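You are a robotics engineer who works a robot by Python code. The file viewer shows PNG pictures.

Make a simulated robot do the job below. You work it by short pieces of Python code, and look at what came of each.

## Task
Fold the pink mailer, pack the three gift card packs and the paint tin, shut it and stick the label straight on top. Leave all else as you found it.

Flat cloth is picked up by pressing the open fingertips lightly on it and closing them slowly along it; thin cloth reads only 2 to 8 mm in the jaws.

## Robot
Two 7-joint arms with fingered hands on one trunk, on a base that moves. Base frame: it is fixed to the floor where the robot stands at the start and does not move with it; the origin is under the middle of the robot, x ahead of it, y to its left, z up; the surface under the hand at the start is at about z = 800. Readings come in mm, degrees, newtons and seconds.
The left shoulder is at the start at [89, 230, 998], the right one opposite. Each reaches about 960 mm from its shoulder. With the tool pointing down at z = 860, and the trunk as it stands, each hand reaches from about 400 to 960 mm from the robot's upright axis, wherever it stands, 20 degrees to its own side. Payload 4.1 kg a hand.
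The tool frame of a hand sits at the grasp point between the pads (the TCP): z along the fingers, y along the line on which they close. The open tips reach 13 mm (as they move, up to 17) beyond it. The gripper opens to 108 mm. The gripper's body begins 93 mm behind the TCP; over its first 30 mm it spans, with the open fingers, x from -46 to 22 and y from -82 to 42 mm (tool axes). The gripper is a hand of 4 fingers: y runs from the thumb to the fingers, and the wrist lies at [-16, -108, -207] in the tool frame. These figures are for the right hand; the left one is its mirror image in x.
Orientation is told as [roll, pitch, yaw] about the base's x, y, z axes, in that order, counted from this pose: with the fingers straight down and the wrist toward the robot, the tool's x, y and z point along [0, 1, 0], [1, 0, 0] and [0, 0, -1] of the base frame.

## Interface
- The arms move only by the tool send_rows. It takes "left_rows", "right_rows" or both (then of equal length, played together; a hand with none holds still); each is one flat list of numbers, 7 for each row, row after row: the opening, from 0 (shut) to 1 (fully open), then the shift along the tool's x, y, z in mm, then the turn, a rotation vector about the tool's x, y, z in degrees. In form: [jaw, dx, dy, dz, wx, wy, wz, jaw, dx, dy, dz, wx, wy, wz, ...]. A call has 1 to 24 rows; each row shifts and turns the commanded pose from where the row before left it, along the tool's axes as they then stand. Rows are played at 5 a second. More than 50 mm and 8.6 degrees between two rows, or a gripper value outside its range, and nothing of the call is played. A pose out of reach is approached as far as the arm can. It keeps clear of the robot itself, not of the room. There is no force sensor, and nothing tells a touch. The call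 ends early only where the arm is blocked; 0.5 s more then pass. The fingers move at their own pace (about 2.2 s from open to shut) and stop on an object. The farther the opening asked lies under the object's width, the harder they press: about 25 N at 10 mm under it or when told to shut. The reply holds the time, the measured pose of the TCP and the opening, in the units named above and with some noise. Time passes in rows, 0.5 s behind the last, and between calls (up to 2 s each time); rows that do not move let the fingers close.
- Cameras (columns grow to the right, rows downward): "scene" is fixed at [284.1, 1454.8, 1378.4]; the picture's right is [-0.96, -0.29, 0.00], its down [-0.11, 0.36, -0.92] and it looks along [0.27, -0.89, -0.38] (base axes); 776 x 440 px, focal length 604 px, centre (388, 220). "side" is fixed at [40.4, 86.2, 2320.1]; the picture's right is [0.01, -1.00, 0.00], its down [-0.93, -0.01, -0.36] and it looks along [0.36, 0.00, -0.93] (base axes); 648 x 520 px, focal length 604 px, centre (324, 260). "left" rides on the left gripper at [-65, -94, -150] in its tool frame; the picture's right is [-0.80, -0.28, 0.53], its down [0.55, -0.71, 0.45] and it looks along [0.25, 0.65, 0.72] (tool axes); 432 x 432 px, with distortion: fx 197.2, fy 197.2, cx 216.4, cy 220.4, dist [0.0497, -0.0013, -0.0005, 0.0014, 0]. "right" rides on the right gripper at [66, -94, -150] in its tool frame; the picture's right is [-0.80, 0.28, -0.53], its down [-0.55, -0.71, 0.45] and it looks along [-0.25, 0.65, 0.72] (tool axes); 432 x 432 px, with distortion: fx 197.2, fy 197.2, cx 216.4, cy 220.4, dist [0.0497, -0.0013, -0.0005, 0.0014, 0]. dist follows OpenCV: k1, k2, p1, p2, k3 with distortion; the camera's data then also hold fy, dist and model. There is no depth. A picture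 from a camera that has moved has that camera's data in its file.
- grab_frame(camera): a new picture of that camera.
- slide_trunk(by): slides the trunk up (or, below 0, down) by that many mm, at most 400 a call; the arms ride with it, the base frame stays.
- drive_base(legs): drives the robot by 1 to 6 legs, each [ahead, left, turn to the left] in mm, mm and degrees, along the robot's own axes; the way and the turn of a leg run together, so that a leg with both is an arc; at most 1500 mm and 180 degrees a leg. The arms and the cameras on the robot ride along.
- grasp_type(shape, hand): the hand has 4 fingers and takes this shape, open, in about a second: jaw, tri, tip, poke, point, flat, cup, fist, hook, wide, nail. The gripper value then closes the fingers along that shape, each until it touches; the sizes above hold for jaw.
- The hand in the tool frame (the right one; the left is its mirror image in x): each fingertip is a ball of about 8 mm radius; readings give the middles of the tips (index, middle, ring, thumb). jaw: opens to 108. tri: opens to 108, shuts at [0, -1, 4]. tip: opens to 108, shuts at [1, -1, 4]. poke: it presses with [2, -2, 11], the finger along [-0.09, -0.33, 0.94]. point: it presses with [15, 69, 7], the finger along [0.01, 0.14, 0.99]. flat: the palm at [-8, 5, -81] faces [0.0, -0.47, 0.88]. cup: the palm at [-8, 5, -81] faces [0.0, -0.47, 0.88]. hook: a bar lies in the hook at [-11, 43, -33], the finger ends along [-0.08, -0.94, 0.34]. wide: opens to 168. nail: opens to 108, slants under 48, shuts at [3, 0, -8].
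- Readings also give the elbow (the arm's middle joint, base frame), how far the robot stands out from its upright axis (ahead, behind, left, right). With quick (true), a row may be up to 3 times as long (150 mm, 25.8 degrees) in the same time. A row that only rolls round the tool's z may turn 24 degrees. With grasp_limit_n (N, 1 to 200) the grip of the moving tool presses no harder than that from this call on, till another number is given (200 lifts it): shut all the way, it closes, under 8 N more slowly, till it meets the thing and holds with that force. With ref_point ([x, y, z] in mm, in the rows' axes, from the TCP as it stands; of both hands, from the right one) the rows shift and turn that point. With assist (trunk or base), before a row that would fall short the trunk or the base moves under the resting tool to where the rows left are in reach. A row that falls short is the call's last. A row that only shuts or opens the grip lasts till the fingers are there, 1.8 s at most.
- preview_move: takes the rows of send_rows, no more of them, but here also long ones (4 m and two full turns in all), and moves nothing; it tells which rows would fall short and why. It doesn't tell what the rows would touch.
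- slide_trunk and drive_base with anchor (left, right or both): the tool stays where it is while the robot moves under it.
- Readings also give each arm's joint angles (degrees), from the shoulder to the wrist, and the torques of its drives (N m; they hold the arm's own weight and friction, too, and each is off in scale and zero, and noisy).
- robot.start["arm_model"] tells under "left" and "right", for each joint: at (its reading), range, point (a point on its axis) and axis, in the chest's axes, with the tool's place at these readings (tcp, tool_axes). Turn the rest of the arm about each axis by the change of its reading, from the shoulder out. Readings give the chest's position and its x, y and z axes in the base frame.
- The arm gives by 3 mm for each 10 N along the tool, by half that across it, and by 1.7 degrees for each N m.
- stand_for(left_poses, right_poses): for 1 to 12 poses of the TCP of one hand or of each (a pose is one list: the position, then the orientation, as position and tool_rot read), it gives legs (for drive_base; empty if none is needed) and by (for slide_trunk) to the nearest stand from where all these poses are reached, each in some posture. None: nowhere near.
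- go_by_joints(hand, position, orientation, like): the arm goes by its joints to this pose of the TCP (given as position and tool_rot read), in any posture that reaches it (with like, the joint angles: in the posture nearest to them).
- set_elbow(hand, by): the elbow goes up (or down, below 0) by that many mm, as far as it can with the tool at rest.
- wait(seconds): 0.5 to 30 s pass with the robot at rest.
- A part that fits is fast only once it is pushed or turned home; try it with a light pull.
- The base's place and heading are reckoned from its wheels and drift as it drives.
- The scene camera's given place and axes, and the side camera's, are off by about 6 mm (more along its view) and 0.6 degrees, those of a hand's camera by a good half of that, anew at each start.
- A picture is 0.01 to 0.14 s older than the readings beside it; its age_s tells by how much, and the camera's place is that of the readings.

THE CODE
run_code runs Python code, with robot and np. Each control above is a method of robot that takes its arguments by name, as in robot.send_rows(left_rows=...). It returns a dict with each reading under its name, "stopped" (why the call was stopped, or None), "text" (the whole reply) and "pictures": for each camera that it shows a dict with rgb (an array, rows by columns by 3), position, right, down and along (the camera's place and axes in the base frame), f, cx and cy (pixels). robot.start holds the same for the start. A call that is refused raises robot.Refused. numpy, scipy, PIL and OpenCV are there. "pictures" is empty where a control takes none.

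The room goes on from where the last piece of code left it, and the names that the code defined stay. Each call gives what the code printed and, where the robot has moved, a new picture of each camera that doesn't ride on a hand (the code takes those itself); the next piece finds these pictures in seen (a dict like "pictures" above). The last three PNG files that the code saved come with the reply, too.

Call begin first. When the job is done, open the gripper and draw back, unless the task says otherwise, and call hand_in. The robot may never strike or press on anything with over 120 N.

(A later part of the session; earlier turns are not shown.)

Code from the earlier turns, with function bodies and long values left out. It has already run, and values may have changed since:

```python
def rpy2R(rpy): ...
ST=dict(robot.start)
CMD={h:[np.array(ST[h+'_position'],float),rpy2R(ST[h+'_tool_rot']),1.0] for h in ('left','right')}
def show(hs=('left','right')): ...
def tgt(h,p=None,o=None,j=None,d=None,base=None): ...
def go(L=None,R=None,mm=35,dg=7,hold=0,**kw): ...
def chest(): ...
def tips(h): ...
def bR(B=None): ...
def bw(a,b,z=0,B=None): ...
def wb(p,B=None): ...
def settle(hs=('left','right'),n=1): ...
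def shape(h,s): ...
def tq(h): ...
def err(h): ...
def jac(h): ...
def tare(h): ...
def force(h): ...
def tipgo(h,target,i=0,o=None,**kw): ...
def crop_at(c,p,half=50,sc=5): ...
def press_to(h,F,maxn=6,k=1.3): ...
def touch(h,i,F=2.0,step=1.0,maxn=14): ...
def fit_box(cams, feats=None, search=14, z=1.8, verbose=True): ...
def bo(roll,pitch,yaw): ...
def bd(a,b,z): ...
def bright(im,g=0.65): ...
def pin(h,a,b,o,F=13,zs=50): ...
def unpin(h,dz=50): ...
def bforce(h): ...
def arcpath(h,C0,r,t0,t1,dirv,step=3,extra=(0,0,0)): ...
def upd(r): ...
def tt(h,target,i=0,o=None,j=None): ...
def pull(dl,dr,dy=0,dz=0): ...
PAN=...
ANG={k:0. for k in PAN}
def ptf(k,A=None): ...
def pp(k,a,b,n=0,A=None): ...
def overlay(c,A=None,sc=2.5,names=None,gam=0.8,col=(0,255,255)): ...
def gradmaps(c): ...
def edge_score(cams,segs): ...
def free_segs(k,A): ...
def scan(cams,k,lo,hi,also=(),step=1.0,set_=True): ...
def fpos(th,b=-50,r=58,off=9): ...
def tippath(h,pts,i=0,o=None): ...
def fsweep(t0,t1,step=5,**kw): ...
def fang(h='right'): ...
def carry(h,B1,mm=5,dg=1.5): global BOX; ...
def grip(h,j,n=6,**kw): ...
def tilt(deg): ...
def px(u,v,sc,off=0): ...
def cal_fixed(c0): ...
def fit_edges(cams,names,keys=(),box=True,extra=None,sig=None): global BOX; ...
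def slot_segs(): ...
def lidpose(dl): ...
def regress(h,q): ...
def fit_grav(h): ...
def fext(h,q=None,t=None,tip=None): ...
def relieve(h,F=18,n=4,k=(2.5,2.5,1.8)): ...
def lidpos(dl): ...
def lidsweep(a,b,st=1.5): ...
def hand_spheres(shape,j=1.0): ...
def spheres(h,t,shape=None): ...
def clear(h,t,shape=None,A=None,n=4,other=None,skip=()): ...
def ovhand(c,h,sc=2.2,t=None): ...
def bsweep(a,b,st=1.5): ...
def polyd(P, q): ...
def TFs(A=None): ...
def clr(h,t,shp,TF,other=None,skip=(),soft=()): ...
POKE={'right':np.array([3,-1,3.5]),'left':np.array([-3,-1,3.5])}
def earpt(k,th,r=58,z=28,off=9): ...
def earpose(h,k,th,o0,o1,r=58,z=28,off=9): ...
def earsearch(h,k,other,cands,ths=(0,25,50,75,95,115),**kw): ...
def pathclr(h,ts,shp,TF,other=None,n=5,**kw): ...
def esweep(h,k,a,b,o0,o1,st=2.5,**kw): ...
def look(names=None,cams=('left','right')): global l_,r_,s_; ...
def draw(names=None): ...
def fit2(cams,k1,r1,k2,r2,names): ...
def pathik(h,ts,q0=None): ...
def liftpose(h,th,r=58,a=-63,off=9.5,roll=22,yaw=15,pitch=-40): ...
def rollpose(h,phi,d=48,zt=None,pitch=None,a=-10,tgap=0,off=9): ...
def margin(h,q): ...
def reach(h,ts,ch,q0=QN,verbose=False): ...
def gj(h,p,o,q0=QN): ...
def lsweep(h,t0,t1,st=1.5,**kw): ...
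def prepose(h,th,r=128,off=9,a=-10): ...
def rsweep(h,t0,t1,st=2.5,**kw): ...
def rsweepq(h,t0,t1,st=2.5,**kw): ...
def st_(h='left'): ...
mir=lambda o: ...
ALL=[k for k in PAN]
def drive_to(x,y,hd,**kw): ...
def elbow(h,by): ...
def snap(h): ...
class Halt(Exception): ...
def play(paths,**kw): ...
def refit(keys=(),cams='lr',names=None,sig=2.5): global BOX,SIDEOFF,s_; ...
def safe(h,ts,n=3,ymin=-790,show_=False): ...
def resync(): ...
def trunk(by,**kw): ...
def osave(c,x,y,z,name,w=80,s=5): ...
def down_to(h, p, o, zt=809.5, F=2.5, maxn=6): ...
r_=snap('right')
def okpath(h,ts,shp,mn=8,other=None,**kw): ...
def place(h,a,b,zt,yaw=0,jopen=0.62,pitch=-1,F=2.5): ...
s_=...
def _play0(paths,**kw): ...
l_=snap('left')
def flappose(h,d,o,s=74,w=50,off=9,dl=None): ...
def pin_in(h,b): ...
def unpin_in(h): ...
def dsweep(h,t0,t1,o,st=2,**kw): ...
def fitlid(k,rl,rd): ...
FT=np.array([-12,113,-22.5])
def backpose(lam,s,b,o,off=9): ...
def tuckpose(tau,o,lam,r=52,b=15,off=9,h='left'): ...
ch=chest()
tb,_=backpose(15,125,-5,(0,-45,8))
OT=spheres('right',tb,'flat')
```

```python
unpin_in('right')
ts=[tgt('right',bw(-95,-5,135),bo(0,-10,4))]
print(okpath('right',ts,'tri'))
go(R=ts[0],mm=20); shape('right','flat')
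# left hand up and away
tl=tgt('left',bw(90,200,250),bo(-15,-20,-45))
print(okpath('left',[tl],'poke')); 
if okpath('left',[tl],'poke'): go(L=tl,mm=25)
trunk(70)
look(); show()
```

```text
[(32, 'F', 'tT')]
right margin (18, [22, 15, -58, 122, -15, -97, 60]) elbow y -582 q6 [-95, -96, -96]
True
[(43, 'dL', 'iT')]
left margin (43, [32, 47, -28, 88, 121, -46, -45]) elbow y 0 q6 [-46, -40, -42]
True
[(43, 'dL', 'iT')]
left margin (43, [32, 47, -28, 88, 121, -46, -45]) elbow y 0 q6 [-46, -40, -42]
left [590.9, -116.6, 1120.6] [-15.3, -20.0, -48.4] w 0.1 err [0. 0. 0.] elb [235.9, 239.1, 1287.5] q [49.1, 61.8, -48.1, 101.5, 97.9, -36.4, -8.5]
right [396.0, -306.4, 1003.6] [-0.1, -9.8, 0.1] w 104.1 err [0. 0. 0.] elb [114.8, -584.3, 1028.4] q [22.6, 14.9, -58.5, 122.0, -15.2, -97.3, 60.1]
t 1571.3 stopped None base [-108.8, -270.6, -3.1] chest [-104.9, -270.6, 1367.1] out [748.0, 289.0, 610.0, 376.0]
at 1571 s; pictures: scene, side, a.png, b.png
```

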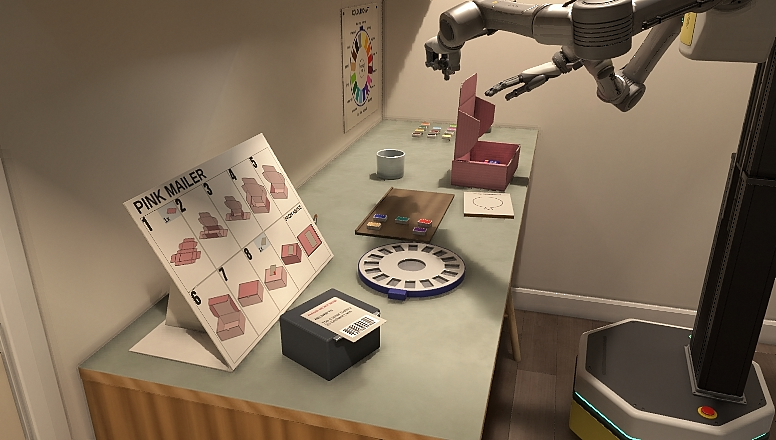

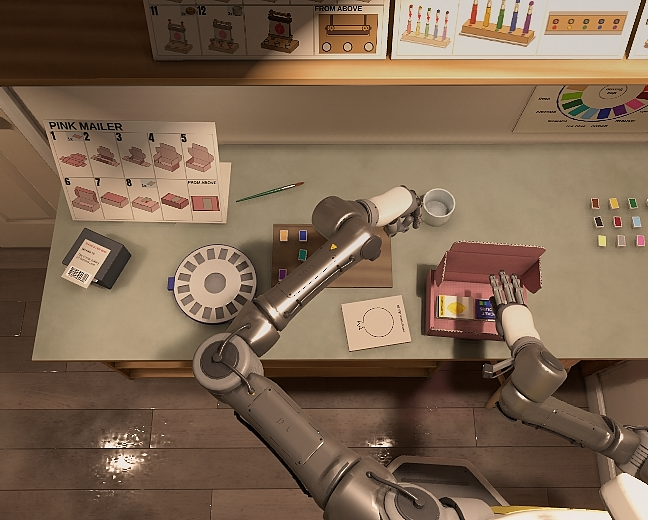

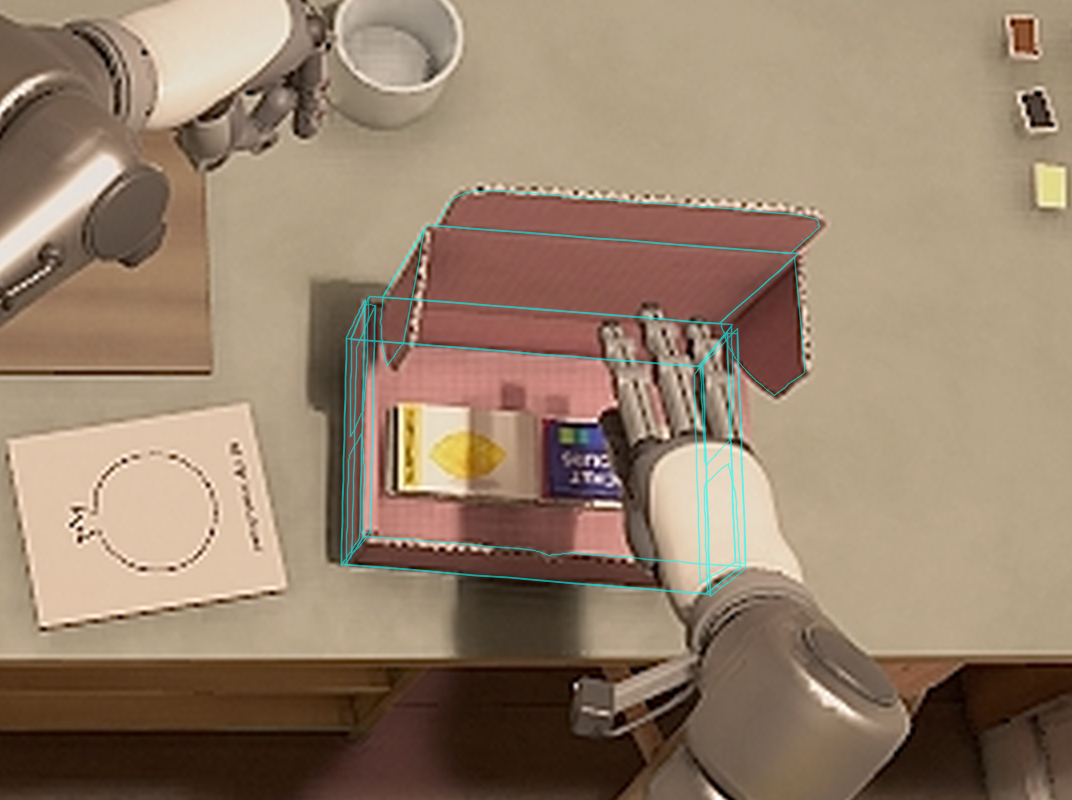

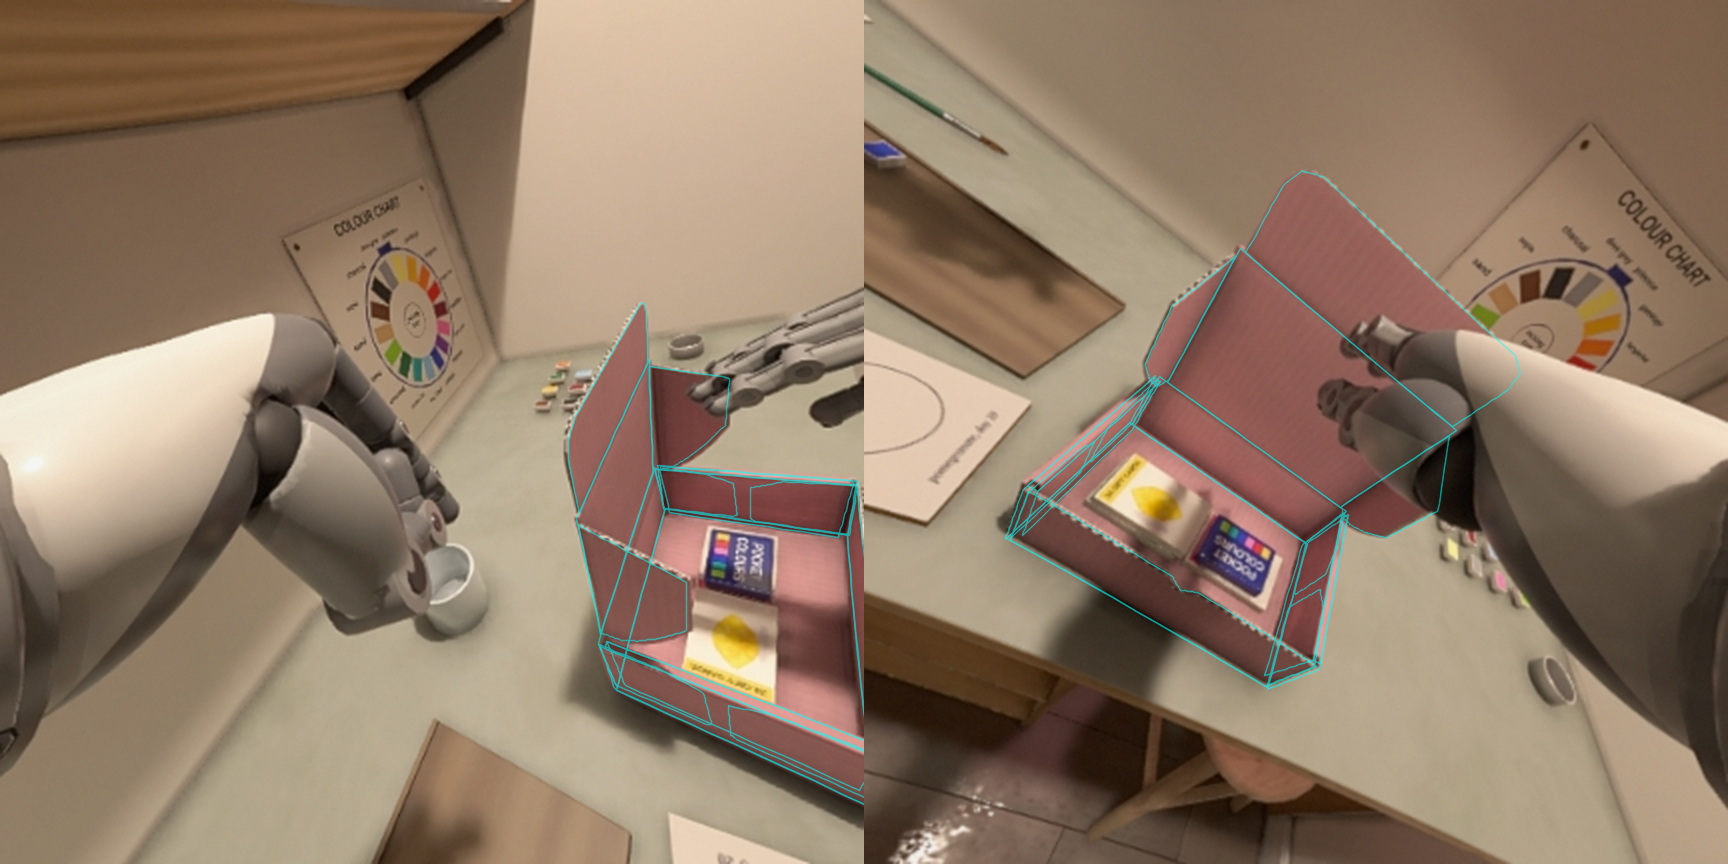

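```python
print(ST['right_fingertips'])
oB=(0,-54,8); oT=(0,-3,-35)
tb0,_=backpose(15,130,-5,oB,off=40); tb,_=backpose(15,130,-5,oB)
ok=okpath('right',[tb0,tb],'flat')
tl0=tuckpose(0,oT,7,r=105,b=60,off=30)[0]; tl1=tuckpose(0,oT,7,r=100,b=10,off=24)[0]; tl2=tuckpose(0,oT,7,b=10,off=20)[0]
ok2=okpath('left',[tl0,tl1,tl2],'poke',mn=5,other=spheres('right',tb,'flat'))
print(ok,ok2)
if ok and ok2:
    go(R=tb0,mm=20,dg=6); go(R=tb,mm=10)
    go(L=tl0,mm=25); go(L=tl1,mm=20); go(L=tl2,mm=12); go(L=tl2,R=tb)
look(); show()
```

```text
[[12.9, 103.9, -27.0], [-11.6, 114.4, -20.6], [-35.3, 106.9, -26.2], [14.2, 53.4, -30.1]]
[(36, 'F', 'tMP'), (19, 'lid', 'mT')]
right margin (31, [19, 20, -65, 113, -32, -78, 71]) elbow y -634 q6 [-77, -65, -66, -65, -64, -63]
[(36, 'tuck', 'iT'), (31, 'tuck', 'iT'), (3, 'tuck', 'tIP')]
left margin (37, [57, 50, -54, 107, 59, -54, 30]) elbow y 0 q6 [-42, -53, -64, -65, -65, -66, -65, -64, -62]
True False
left [590.9, -116.6, 1120.6] [-15.3, -20.0, -48.4] w 0.1 err [0. 0. 0.] elb [235.9, 239.1, 1287.5] q [49.1, 61.8, -48.1, 101.5, 97.9, -36.4, -8.5]
right [396.0, -306.4, 1003.6] [-0.1, -9.8, 0.1] w 104.1 err [0. 0. 0.] elb [114.8, -584.3, 1028.4] q [22.6, 14.9, -58.5, 122.0, -15.2, -97.3, 60.1]
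t 1571.3 stopped None base [-108.8, -270.6, -3.1] chest [-104.9, -270.6, 1367.1] out [748.0, 289.0, 610.0, 376.0]
at 1571 s; pictures: a.png, b.png
```

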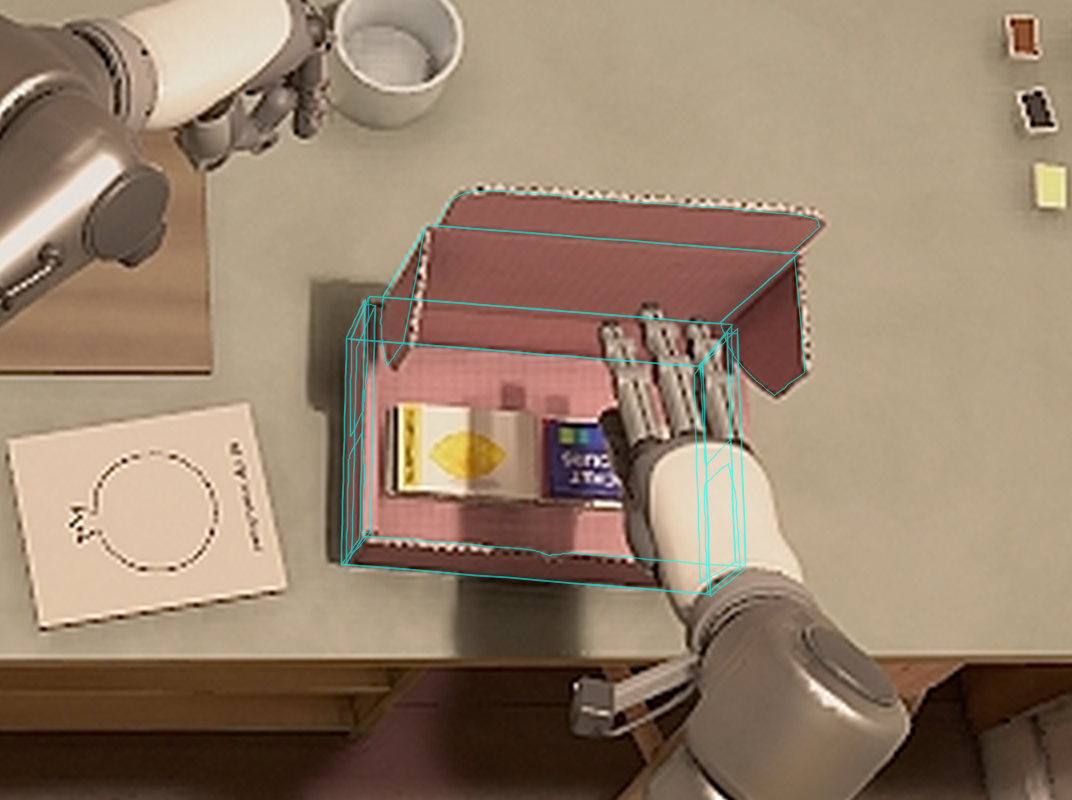

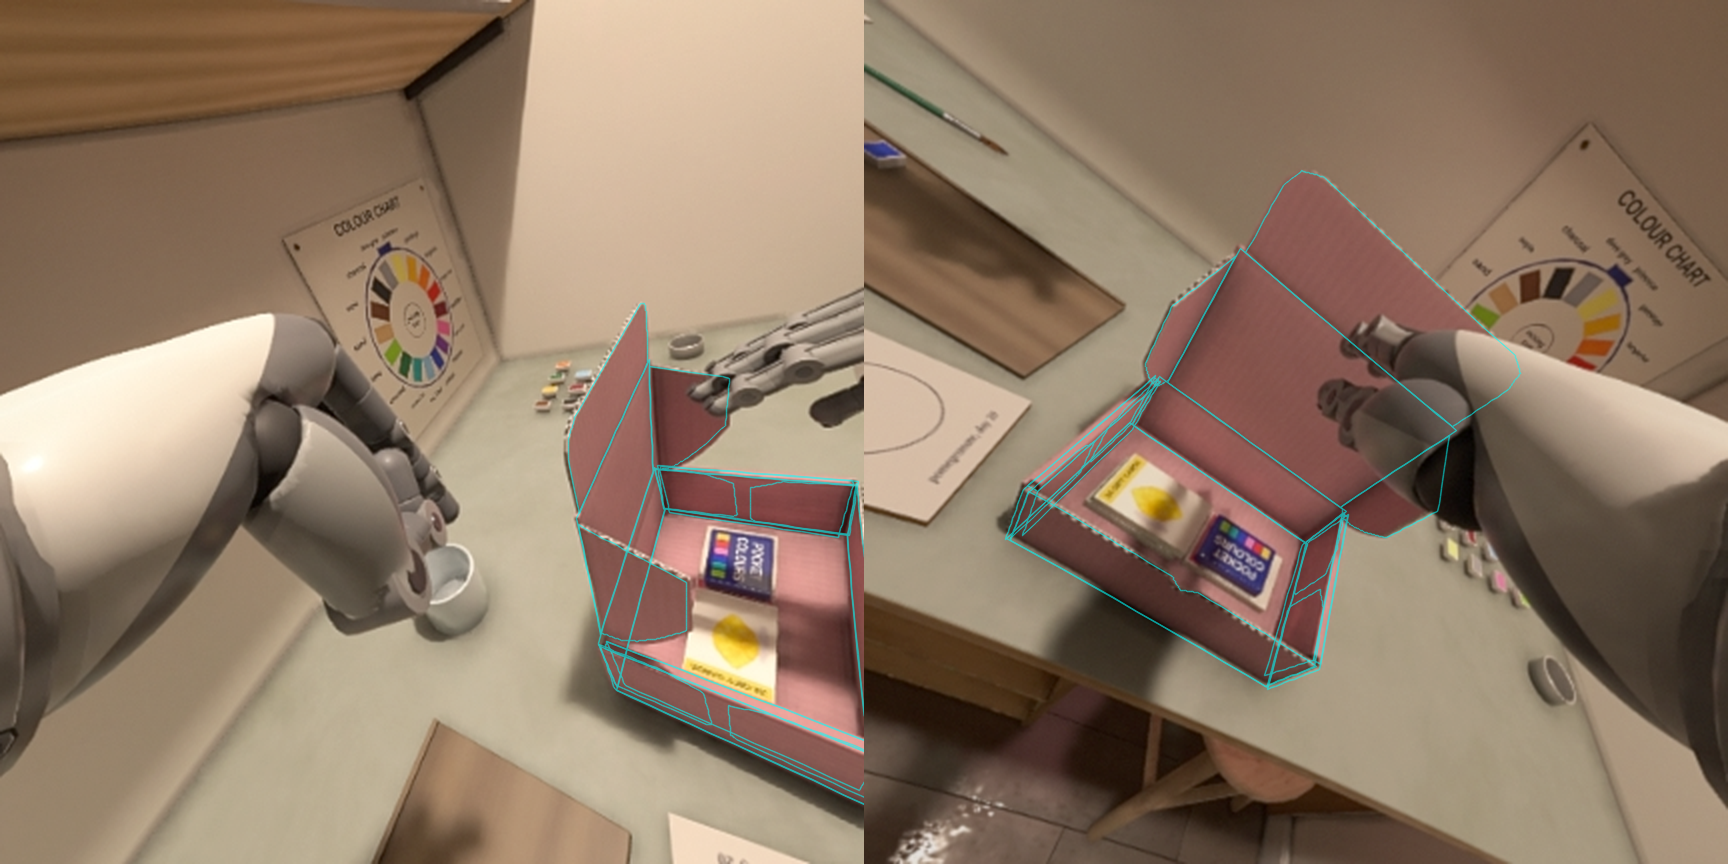

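```python
oT=(0,6,-35)
tl0=tuckpose(0,oT,7,r=105,b=60,off=30)[0]; tl1=tuckpose(0,oT,7,r=100,b=10,off=20)[0]; tl2=tuckpose(0,oT,7,r=55,b=10,off=17)[0]
ok2=okpath('left',[tl0,tl1,tl2],'poke',mn=5,other=spheres('right',tb,'flat'))
print(ok,ok2)
if ok and ok2:
    go(R=tb0,mm=20,dg=6); go(R=tb,mm=10)
    go(L=tl0,mm=25); go(L=tl1,mm=20); go(L=tl2,mm=12); go(L=tl2,R=tb)
look(); show()
```

```text
[(36, 'tuck', 'iT'), (29, 'tuck', 'iT'), (8, 'tuck', 'iT')]
left margin (39, [55, 56, -53, 105, 76, -45, 15]) elbow y 0 q6 [-45, -57, -68, -69, -69, -70, -69, -67, -66]
True True
left [577.3, -300.5, 1083.9] [-0.3, 5.8, -38.3] w 0.1 err [-0.3  0.1  0.3] elb [350.2, 68.3, 1292.3] q [68.9, 36.1, -69.4, 98.2, 55.6, -64.7, 43.4]
right [484.2, -309.4, 894.7] [-0.5, -53.5, 4.7] w 104.1 err [-2.2 -3.   0.1] elb [92.1, -615.0, 1028.2] q [20.1, 19.9, -68.2, 76.9, -78.6, -58.0, 117.4]
t 1581.9 stopped None base [-108.8, -270.6, -3.1] chest [-104.9, -271.5, 1370.6] out [754.0, 289.0, 429.0, 413.0]
at 1582 s; pictures: scene, side, a.png, b.png
```

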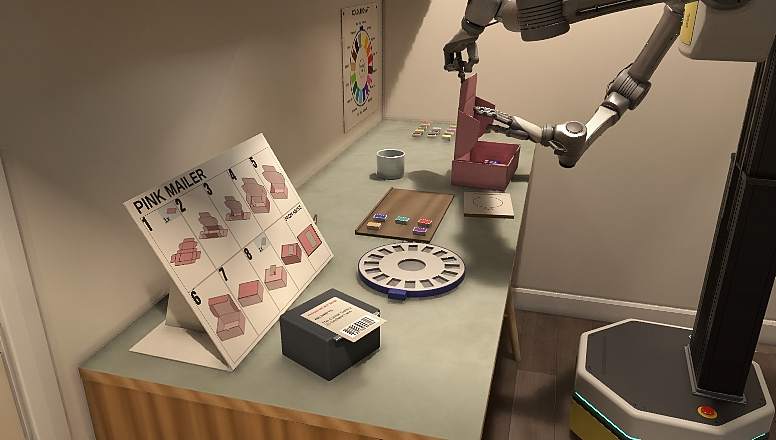

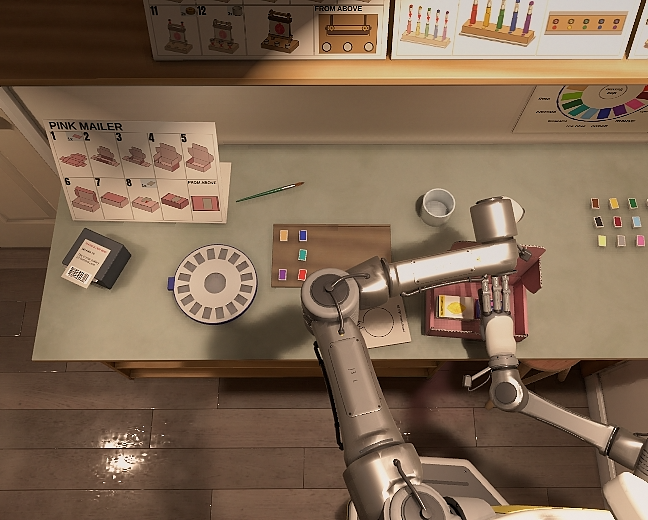

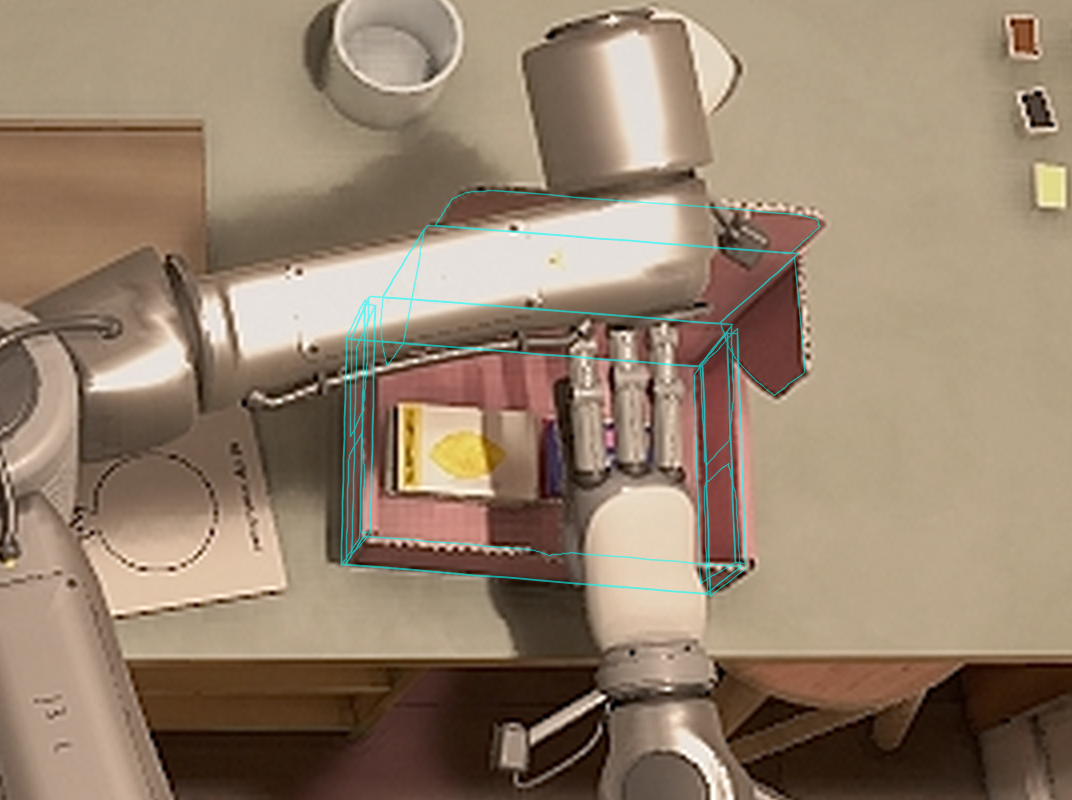

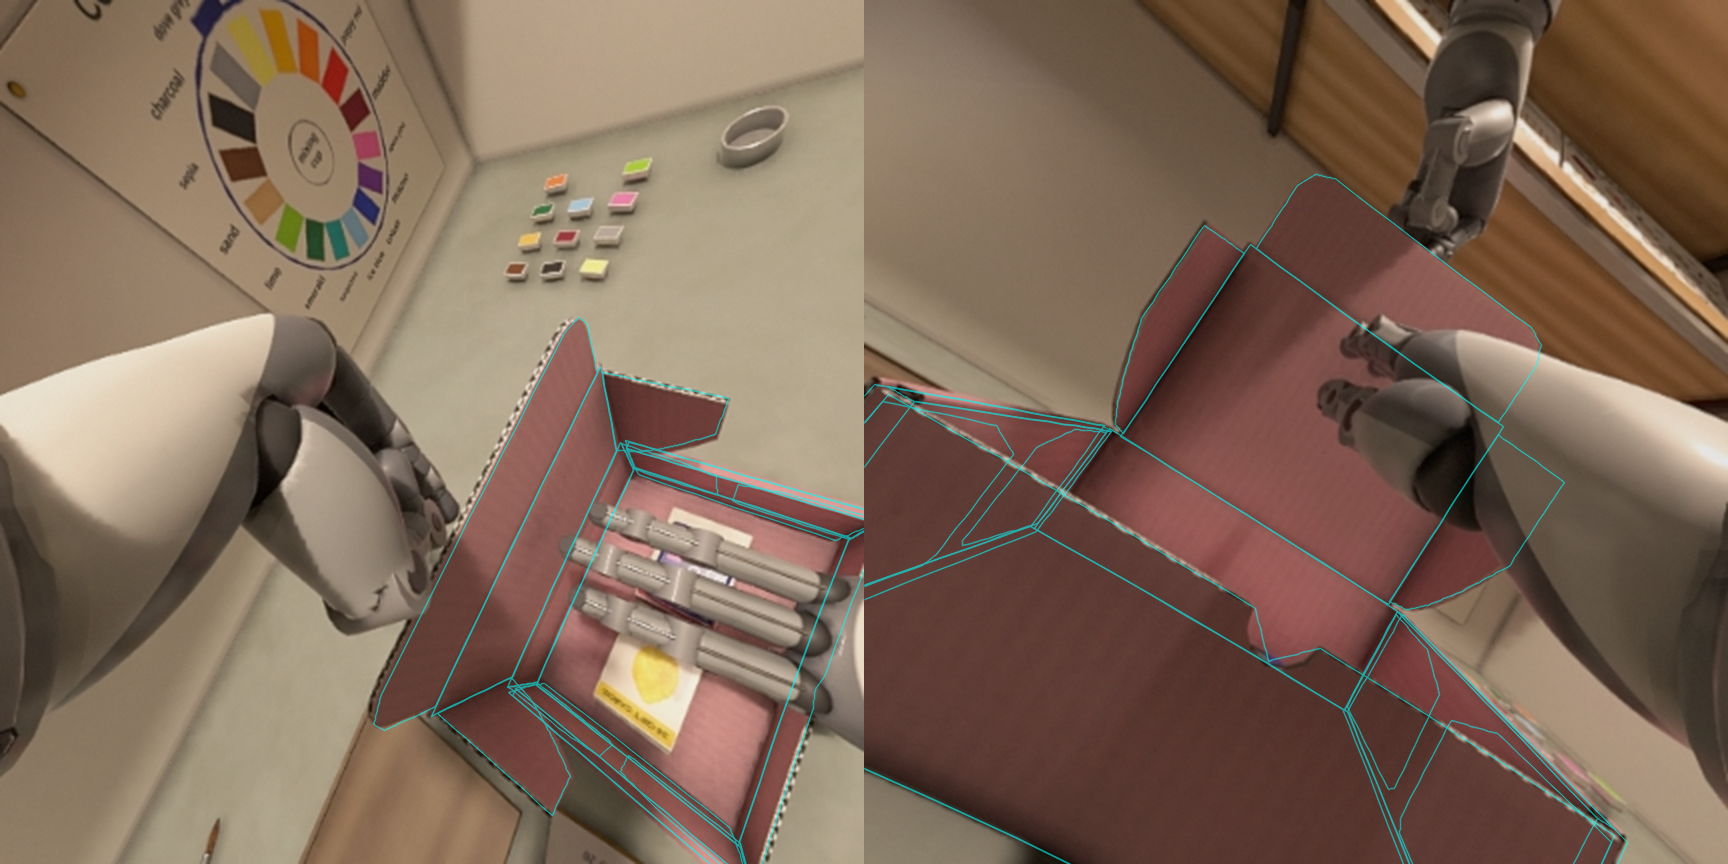

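```python
go(R=tb)
P=[tuckpose(0,oT,7,r=55,b=5,off=o_)[0] for o_ in (14,11,9)]
P+=[tuckpose(5*u,oT,7+8*u,r=55-2*u,b=5)[0] for u in np.linspace(0,1,14)[1:]]
P+=[tuckpose(x,oT,15,r=53-(x-5)/35*1.5,b=5)[0] for x in np.linspace(5,40,24)[1:]]
play({'left':P})
ANG['lid']=15;ANG['tuck']=40
look(); scan([s_,l_,r_],'lid',5,28); scan([s_,l_,r_],'tuck',10,65); draw(); show()
```

```text
lid [(23.0, 4.01)]
tuck [(11.0, 3.26), (21.0, 3.13), (29.0, 2.74)]
left [511.4, -299.3, 1063.0] [0.5, 5.9, -38.6] w 0.1 err [ 2.9  2.  -0.4] elb [334.9, 90.0, 1275.0] q [65.0, 38.4, -71.7, 110.6, 48.1, -68.5, 52.5]
right [486.8, -303.3, 895.4] [-0.2, -55.1, 4.8] w 104.1 err [0.4 3.1 0.8] elb [96.6, -615.8, 1025.3] q [20.5, 19.4, -68.5, 75.6, -80.2, -58.7, 119.1]
t 1591.3 stopped None base [-108.8, -270.6, -3.1] chest [-105.6, -271.4, 1368.2] out [687.0, 289.0, 446.0, 409.0]
at 1591 s; pictures: scene, side, a.png, b.png
```

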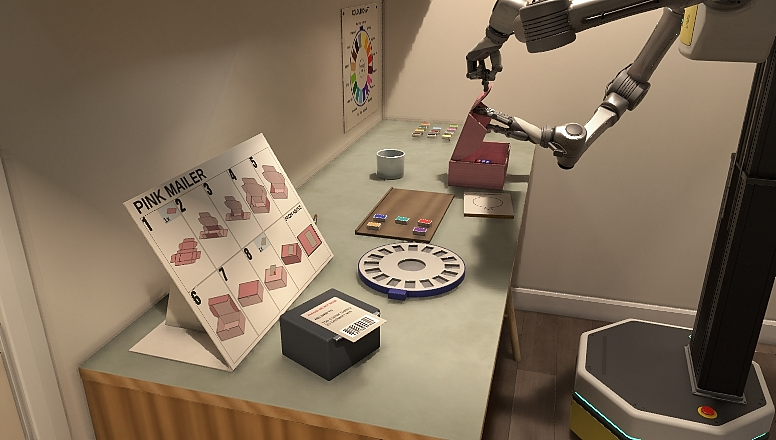

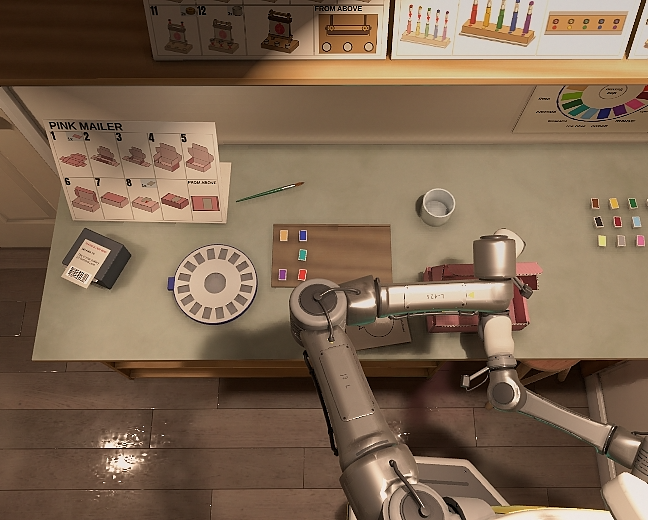

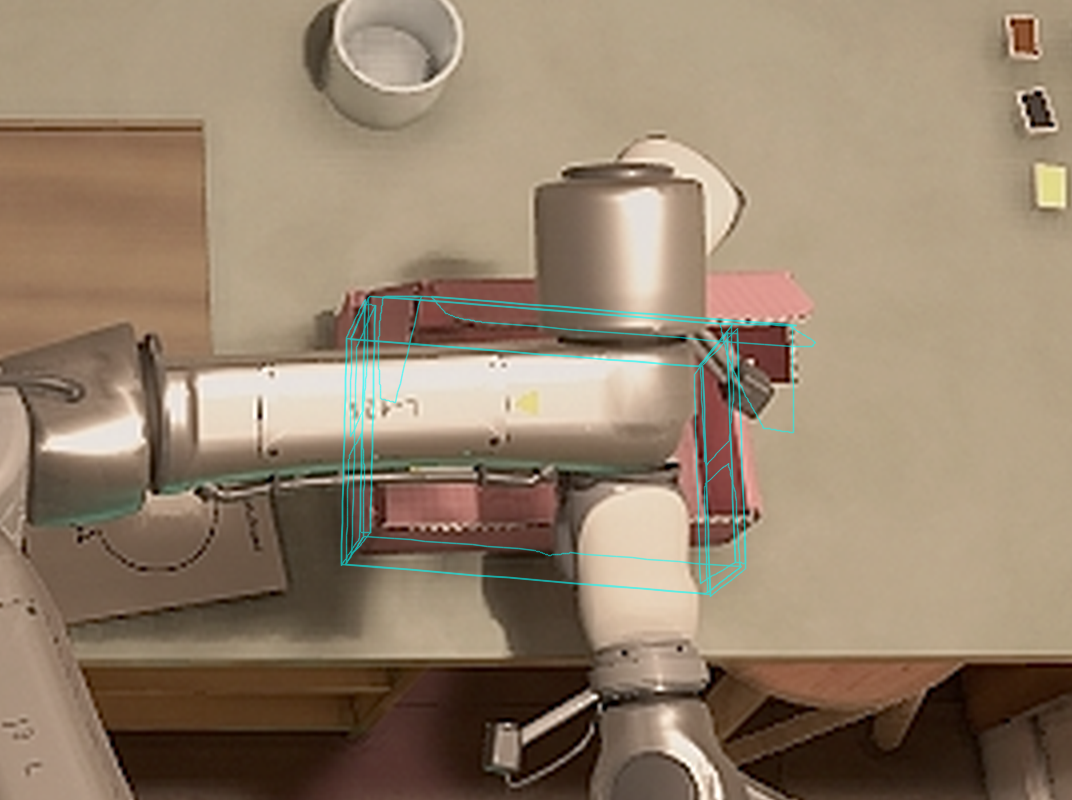

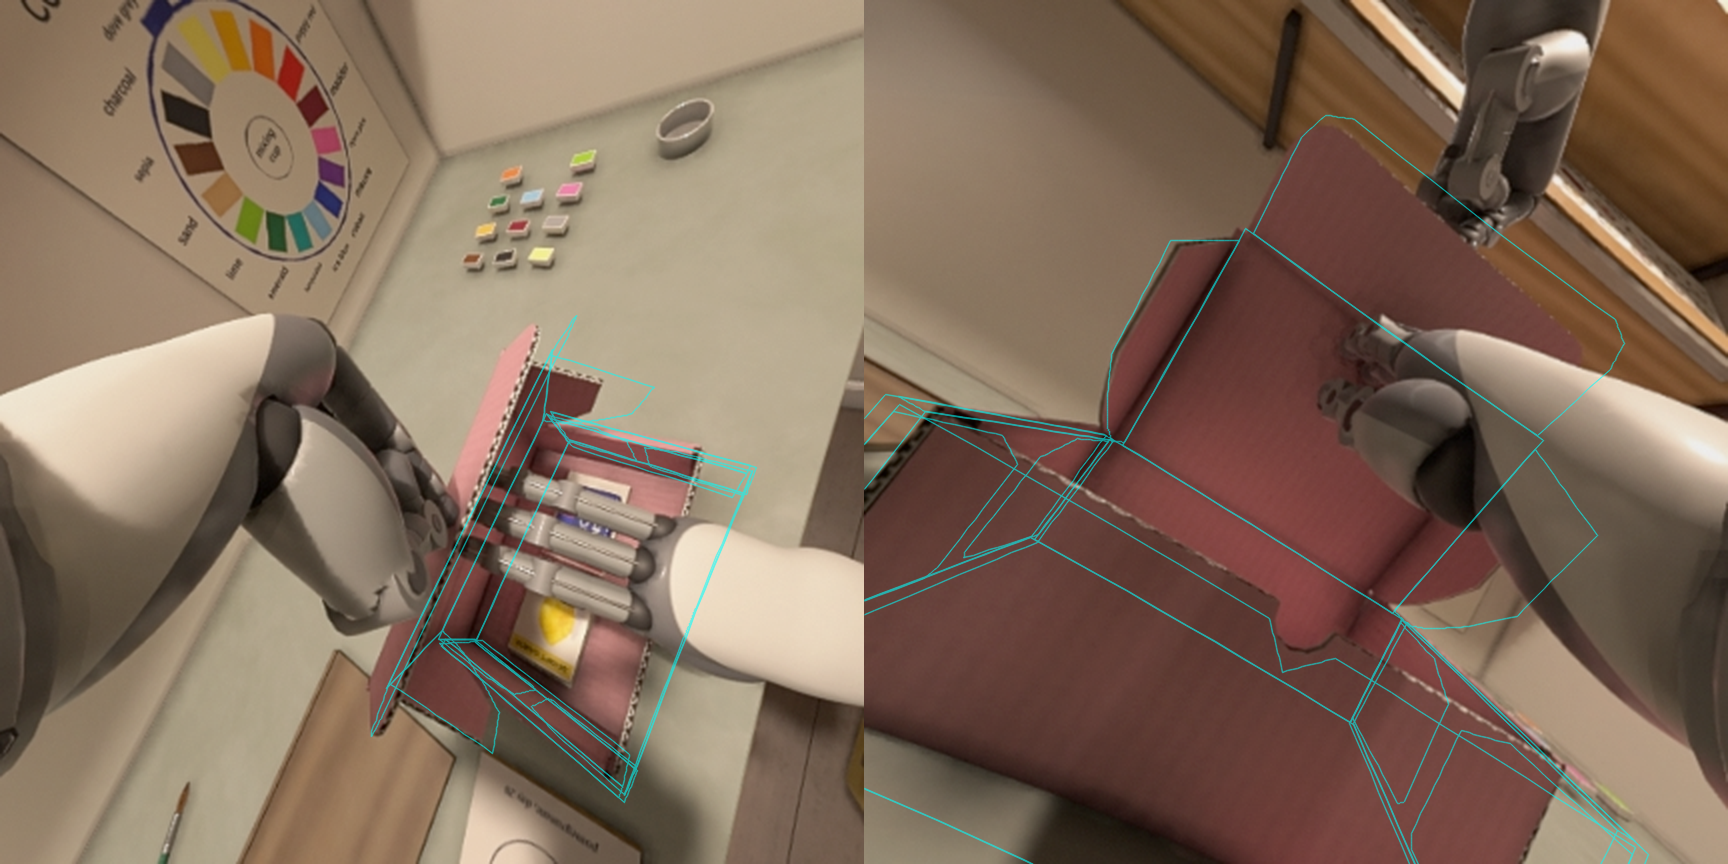

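```python
BOX=[512.,-308.,1.2]; ANG['lid']=26; ANG['tuck']=24
fit_edges([s_,l_,r_],['base','F','oL','oR','sL','sR'],box=True,sig=4)
scan([s_,l_,r_],'lid',15,38); scan([s_,l_,r_],'tuck',5,55)
fit_edges([s_,l_,r_],ALL,keys=('lid','tuck'),box=True,sig=2.5)
print(BOX,ANG); draw(); print([wb(p).round(1) for p in tips('right')],wb(tips('left')[0]).round(1))
```

```text
edgefit [ 509.3 -305.8    1. ] {} 4.47
lid [(28.0, 3.97), (23.0, 3.92), (38.0, 3.48)]
tuck [(7.0, 5.19), (19.0, 3.56), (37.0, 2.99)]
edgefit [ 510.4 -305.5    2.1] {'lid': 27.5, 'tuck': 8.7} 4.29
[510.37857714196906, -305.5394118435443, 2.1111047785709616] {'base': 0.0, 'F': 90, 'B': 87, 'lid': 27.53719772584855, 'tuck': 8.67393316895415, 'eFL': 90, 'eBL': 90, 'dL': 84, 'oL': 90, 'sL': 90, 'iL': 90, 'eFR': 90, 'eBR': 90, 'dR': 79, 'oR': 90, 'sR': 90, 'iR': 90}
[array([ 13.2,  17.8, 196. ]), array([ 27. ,  -5.9, 196.5]), array([ 17.7, -30.2, 198.1]), array([-18.3,  17.7, 156.4])] [ -2.1   4.1 260.7]
at 1591 s; pictures: a.png, b.png
```

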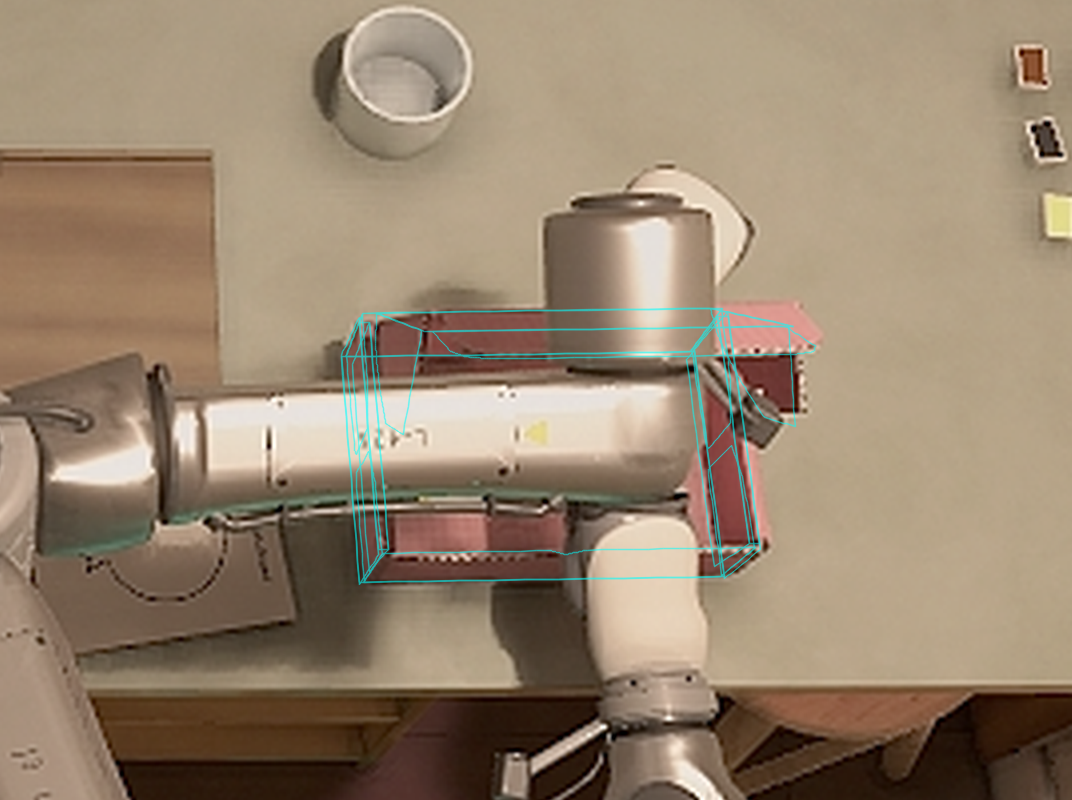

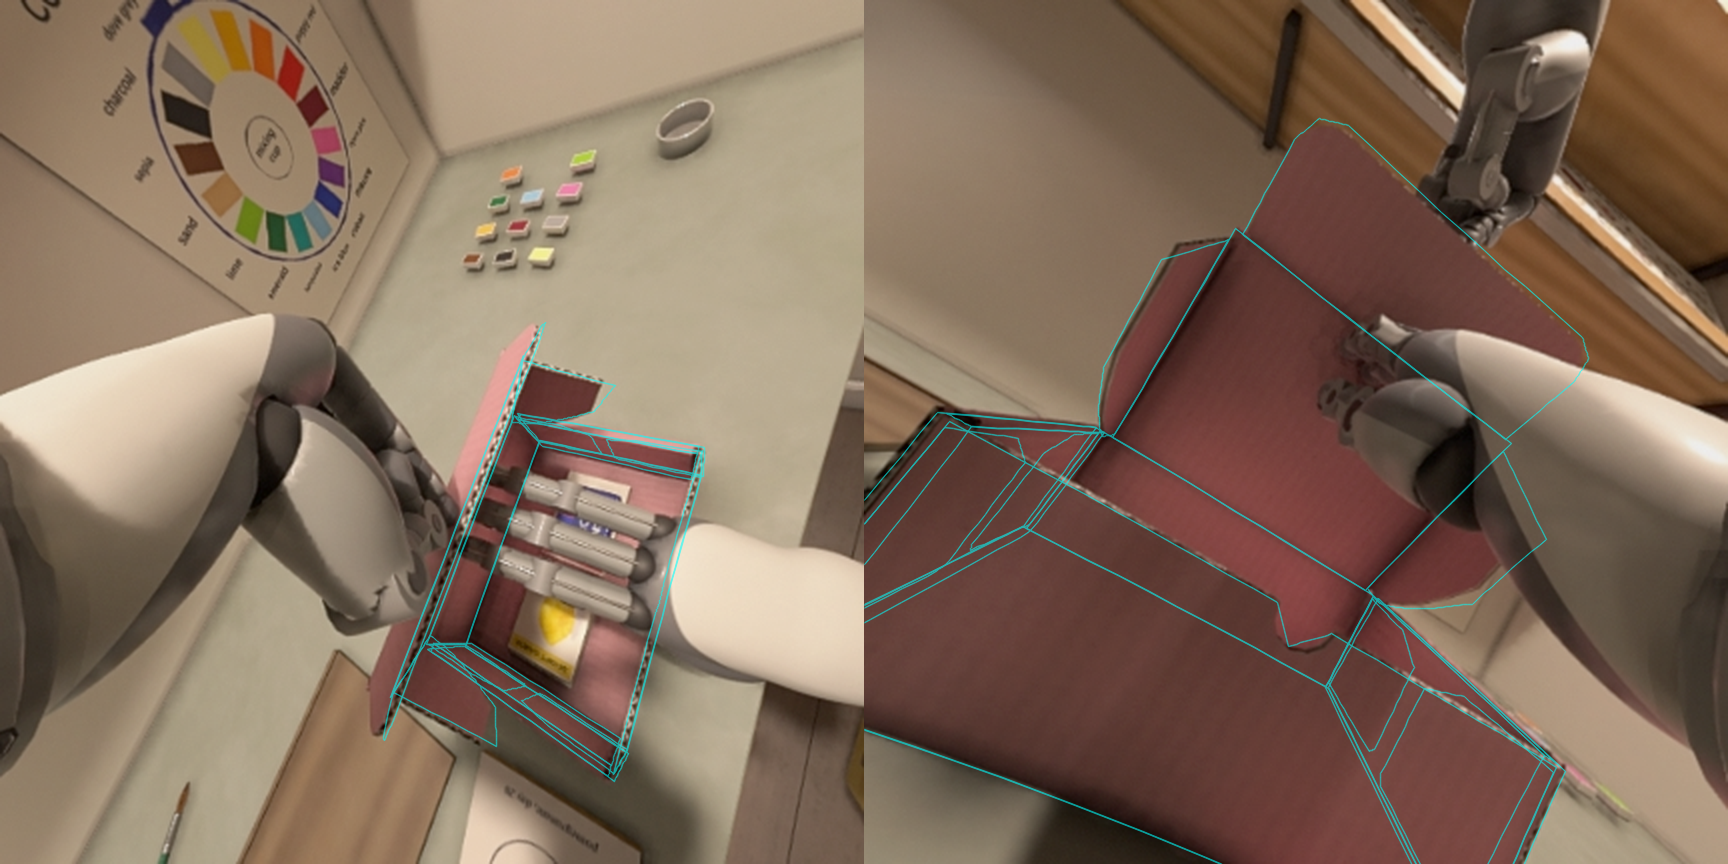

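```python
def chain():
    H=wb(pp('lid',150.5,0,0,ANG))[[0,2]]
    lam=min(np.degrees(np.arctan2(H[0]-p[0],p[2]-H[1])-np.arcsin(9/np.hypot(H[0]-p[0],p[2]-H[1]))) for p in [wb(q) for q in tips('right')[:3]])
    C=H+150.5*np.array([-np.sin(np.radians(lam)),np.cos(np.radians(lam))])
    p=wb(tips('left')[0]); v=p[[0,2]]-C; d=np.linalg.norm(v)
    tau=np.degrees(np.arctan2(-v[0],v[1])+np.arcsin(9/d))-lam
    pb=wb(tips('right')[1]); s=np.hypot(H[0]-pb[0],pb[2]-H[1])
    ANG['lid']=float(lam+90-ANG['B']); ANG['tuck']=float(tau)
    print('chain lid %.1f tuck %.1f r %.1f s %.1f bL %.1f bR %.1f'%(ANG['lid'],tau,np.sqrt(d*d-81),s,p[1],pb[1]))
    return ANG['lid'],tau,np.sqrt(d*d-81),p[1]
TRAY=['base','F','oL','oR','sL','sR']
chain(); fit_edges([s_,l_,r_],ALL,box=True,sig=1.5); lam,tau,r0,b0=chain()
oTw=oT=(0,6,-40)
P=[tuckpose(tau+(55-tau)*u,oT,lam,r=r0-2*u,b=b0-4*u)[0] for u in np.linspace(0,1,23)[1:]]
play({'left':P})
look(); fit_edges([s_,l_,r_],TRAY,box=True,sig=4); chain(); draw(); show()
```

```text
chain lid 23.0 tuck 24.4 r 54.5 s 133.9 bL 4.1 bR -5.9
edgefit [ 510.5 -305.1    2.2] {} 4.42
chain lid 23.0 tuck 24.3 r 54.6 s 134.0 bL 3.7 bR -6.3
edgefit [ 526.1 -311.4    0.4] {} 3.97
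chain lid 28.0 tuck 43.0 r 68.5 s 146.8 bL 7.0 bR -0.4
left [491.7, -306.0, 1043.8] [-0.4, 5.8, -38.2] w 0.1 err [-2.8 -1.4  2.8] elb [328.6, 86.8, 1252.9] q [62.3, 37.5, -72.6, 112.2, 44.3, -68.7, 55.2]
right [488.2, -305.0, 896.0] [0.2, -54.5, 4.3] w 104.1 err [1.8 1.4 1.4] elb [96.6, -615.8, 1025.3] q [20.5, 19.3, -68.2, 75.9, -79.5, -58.3, 118.7]
t 1596.2 stopped None base [-108.8, -270.6, -3.1] chest [-105.5, -271.7, 1368.3] out [669.0, 289.0, 445.0, 409.0]
at 1596 s; pictures: scene, side, a.png, b.png
```

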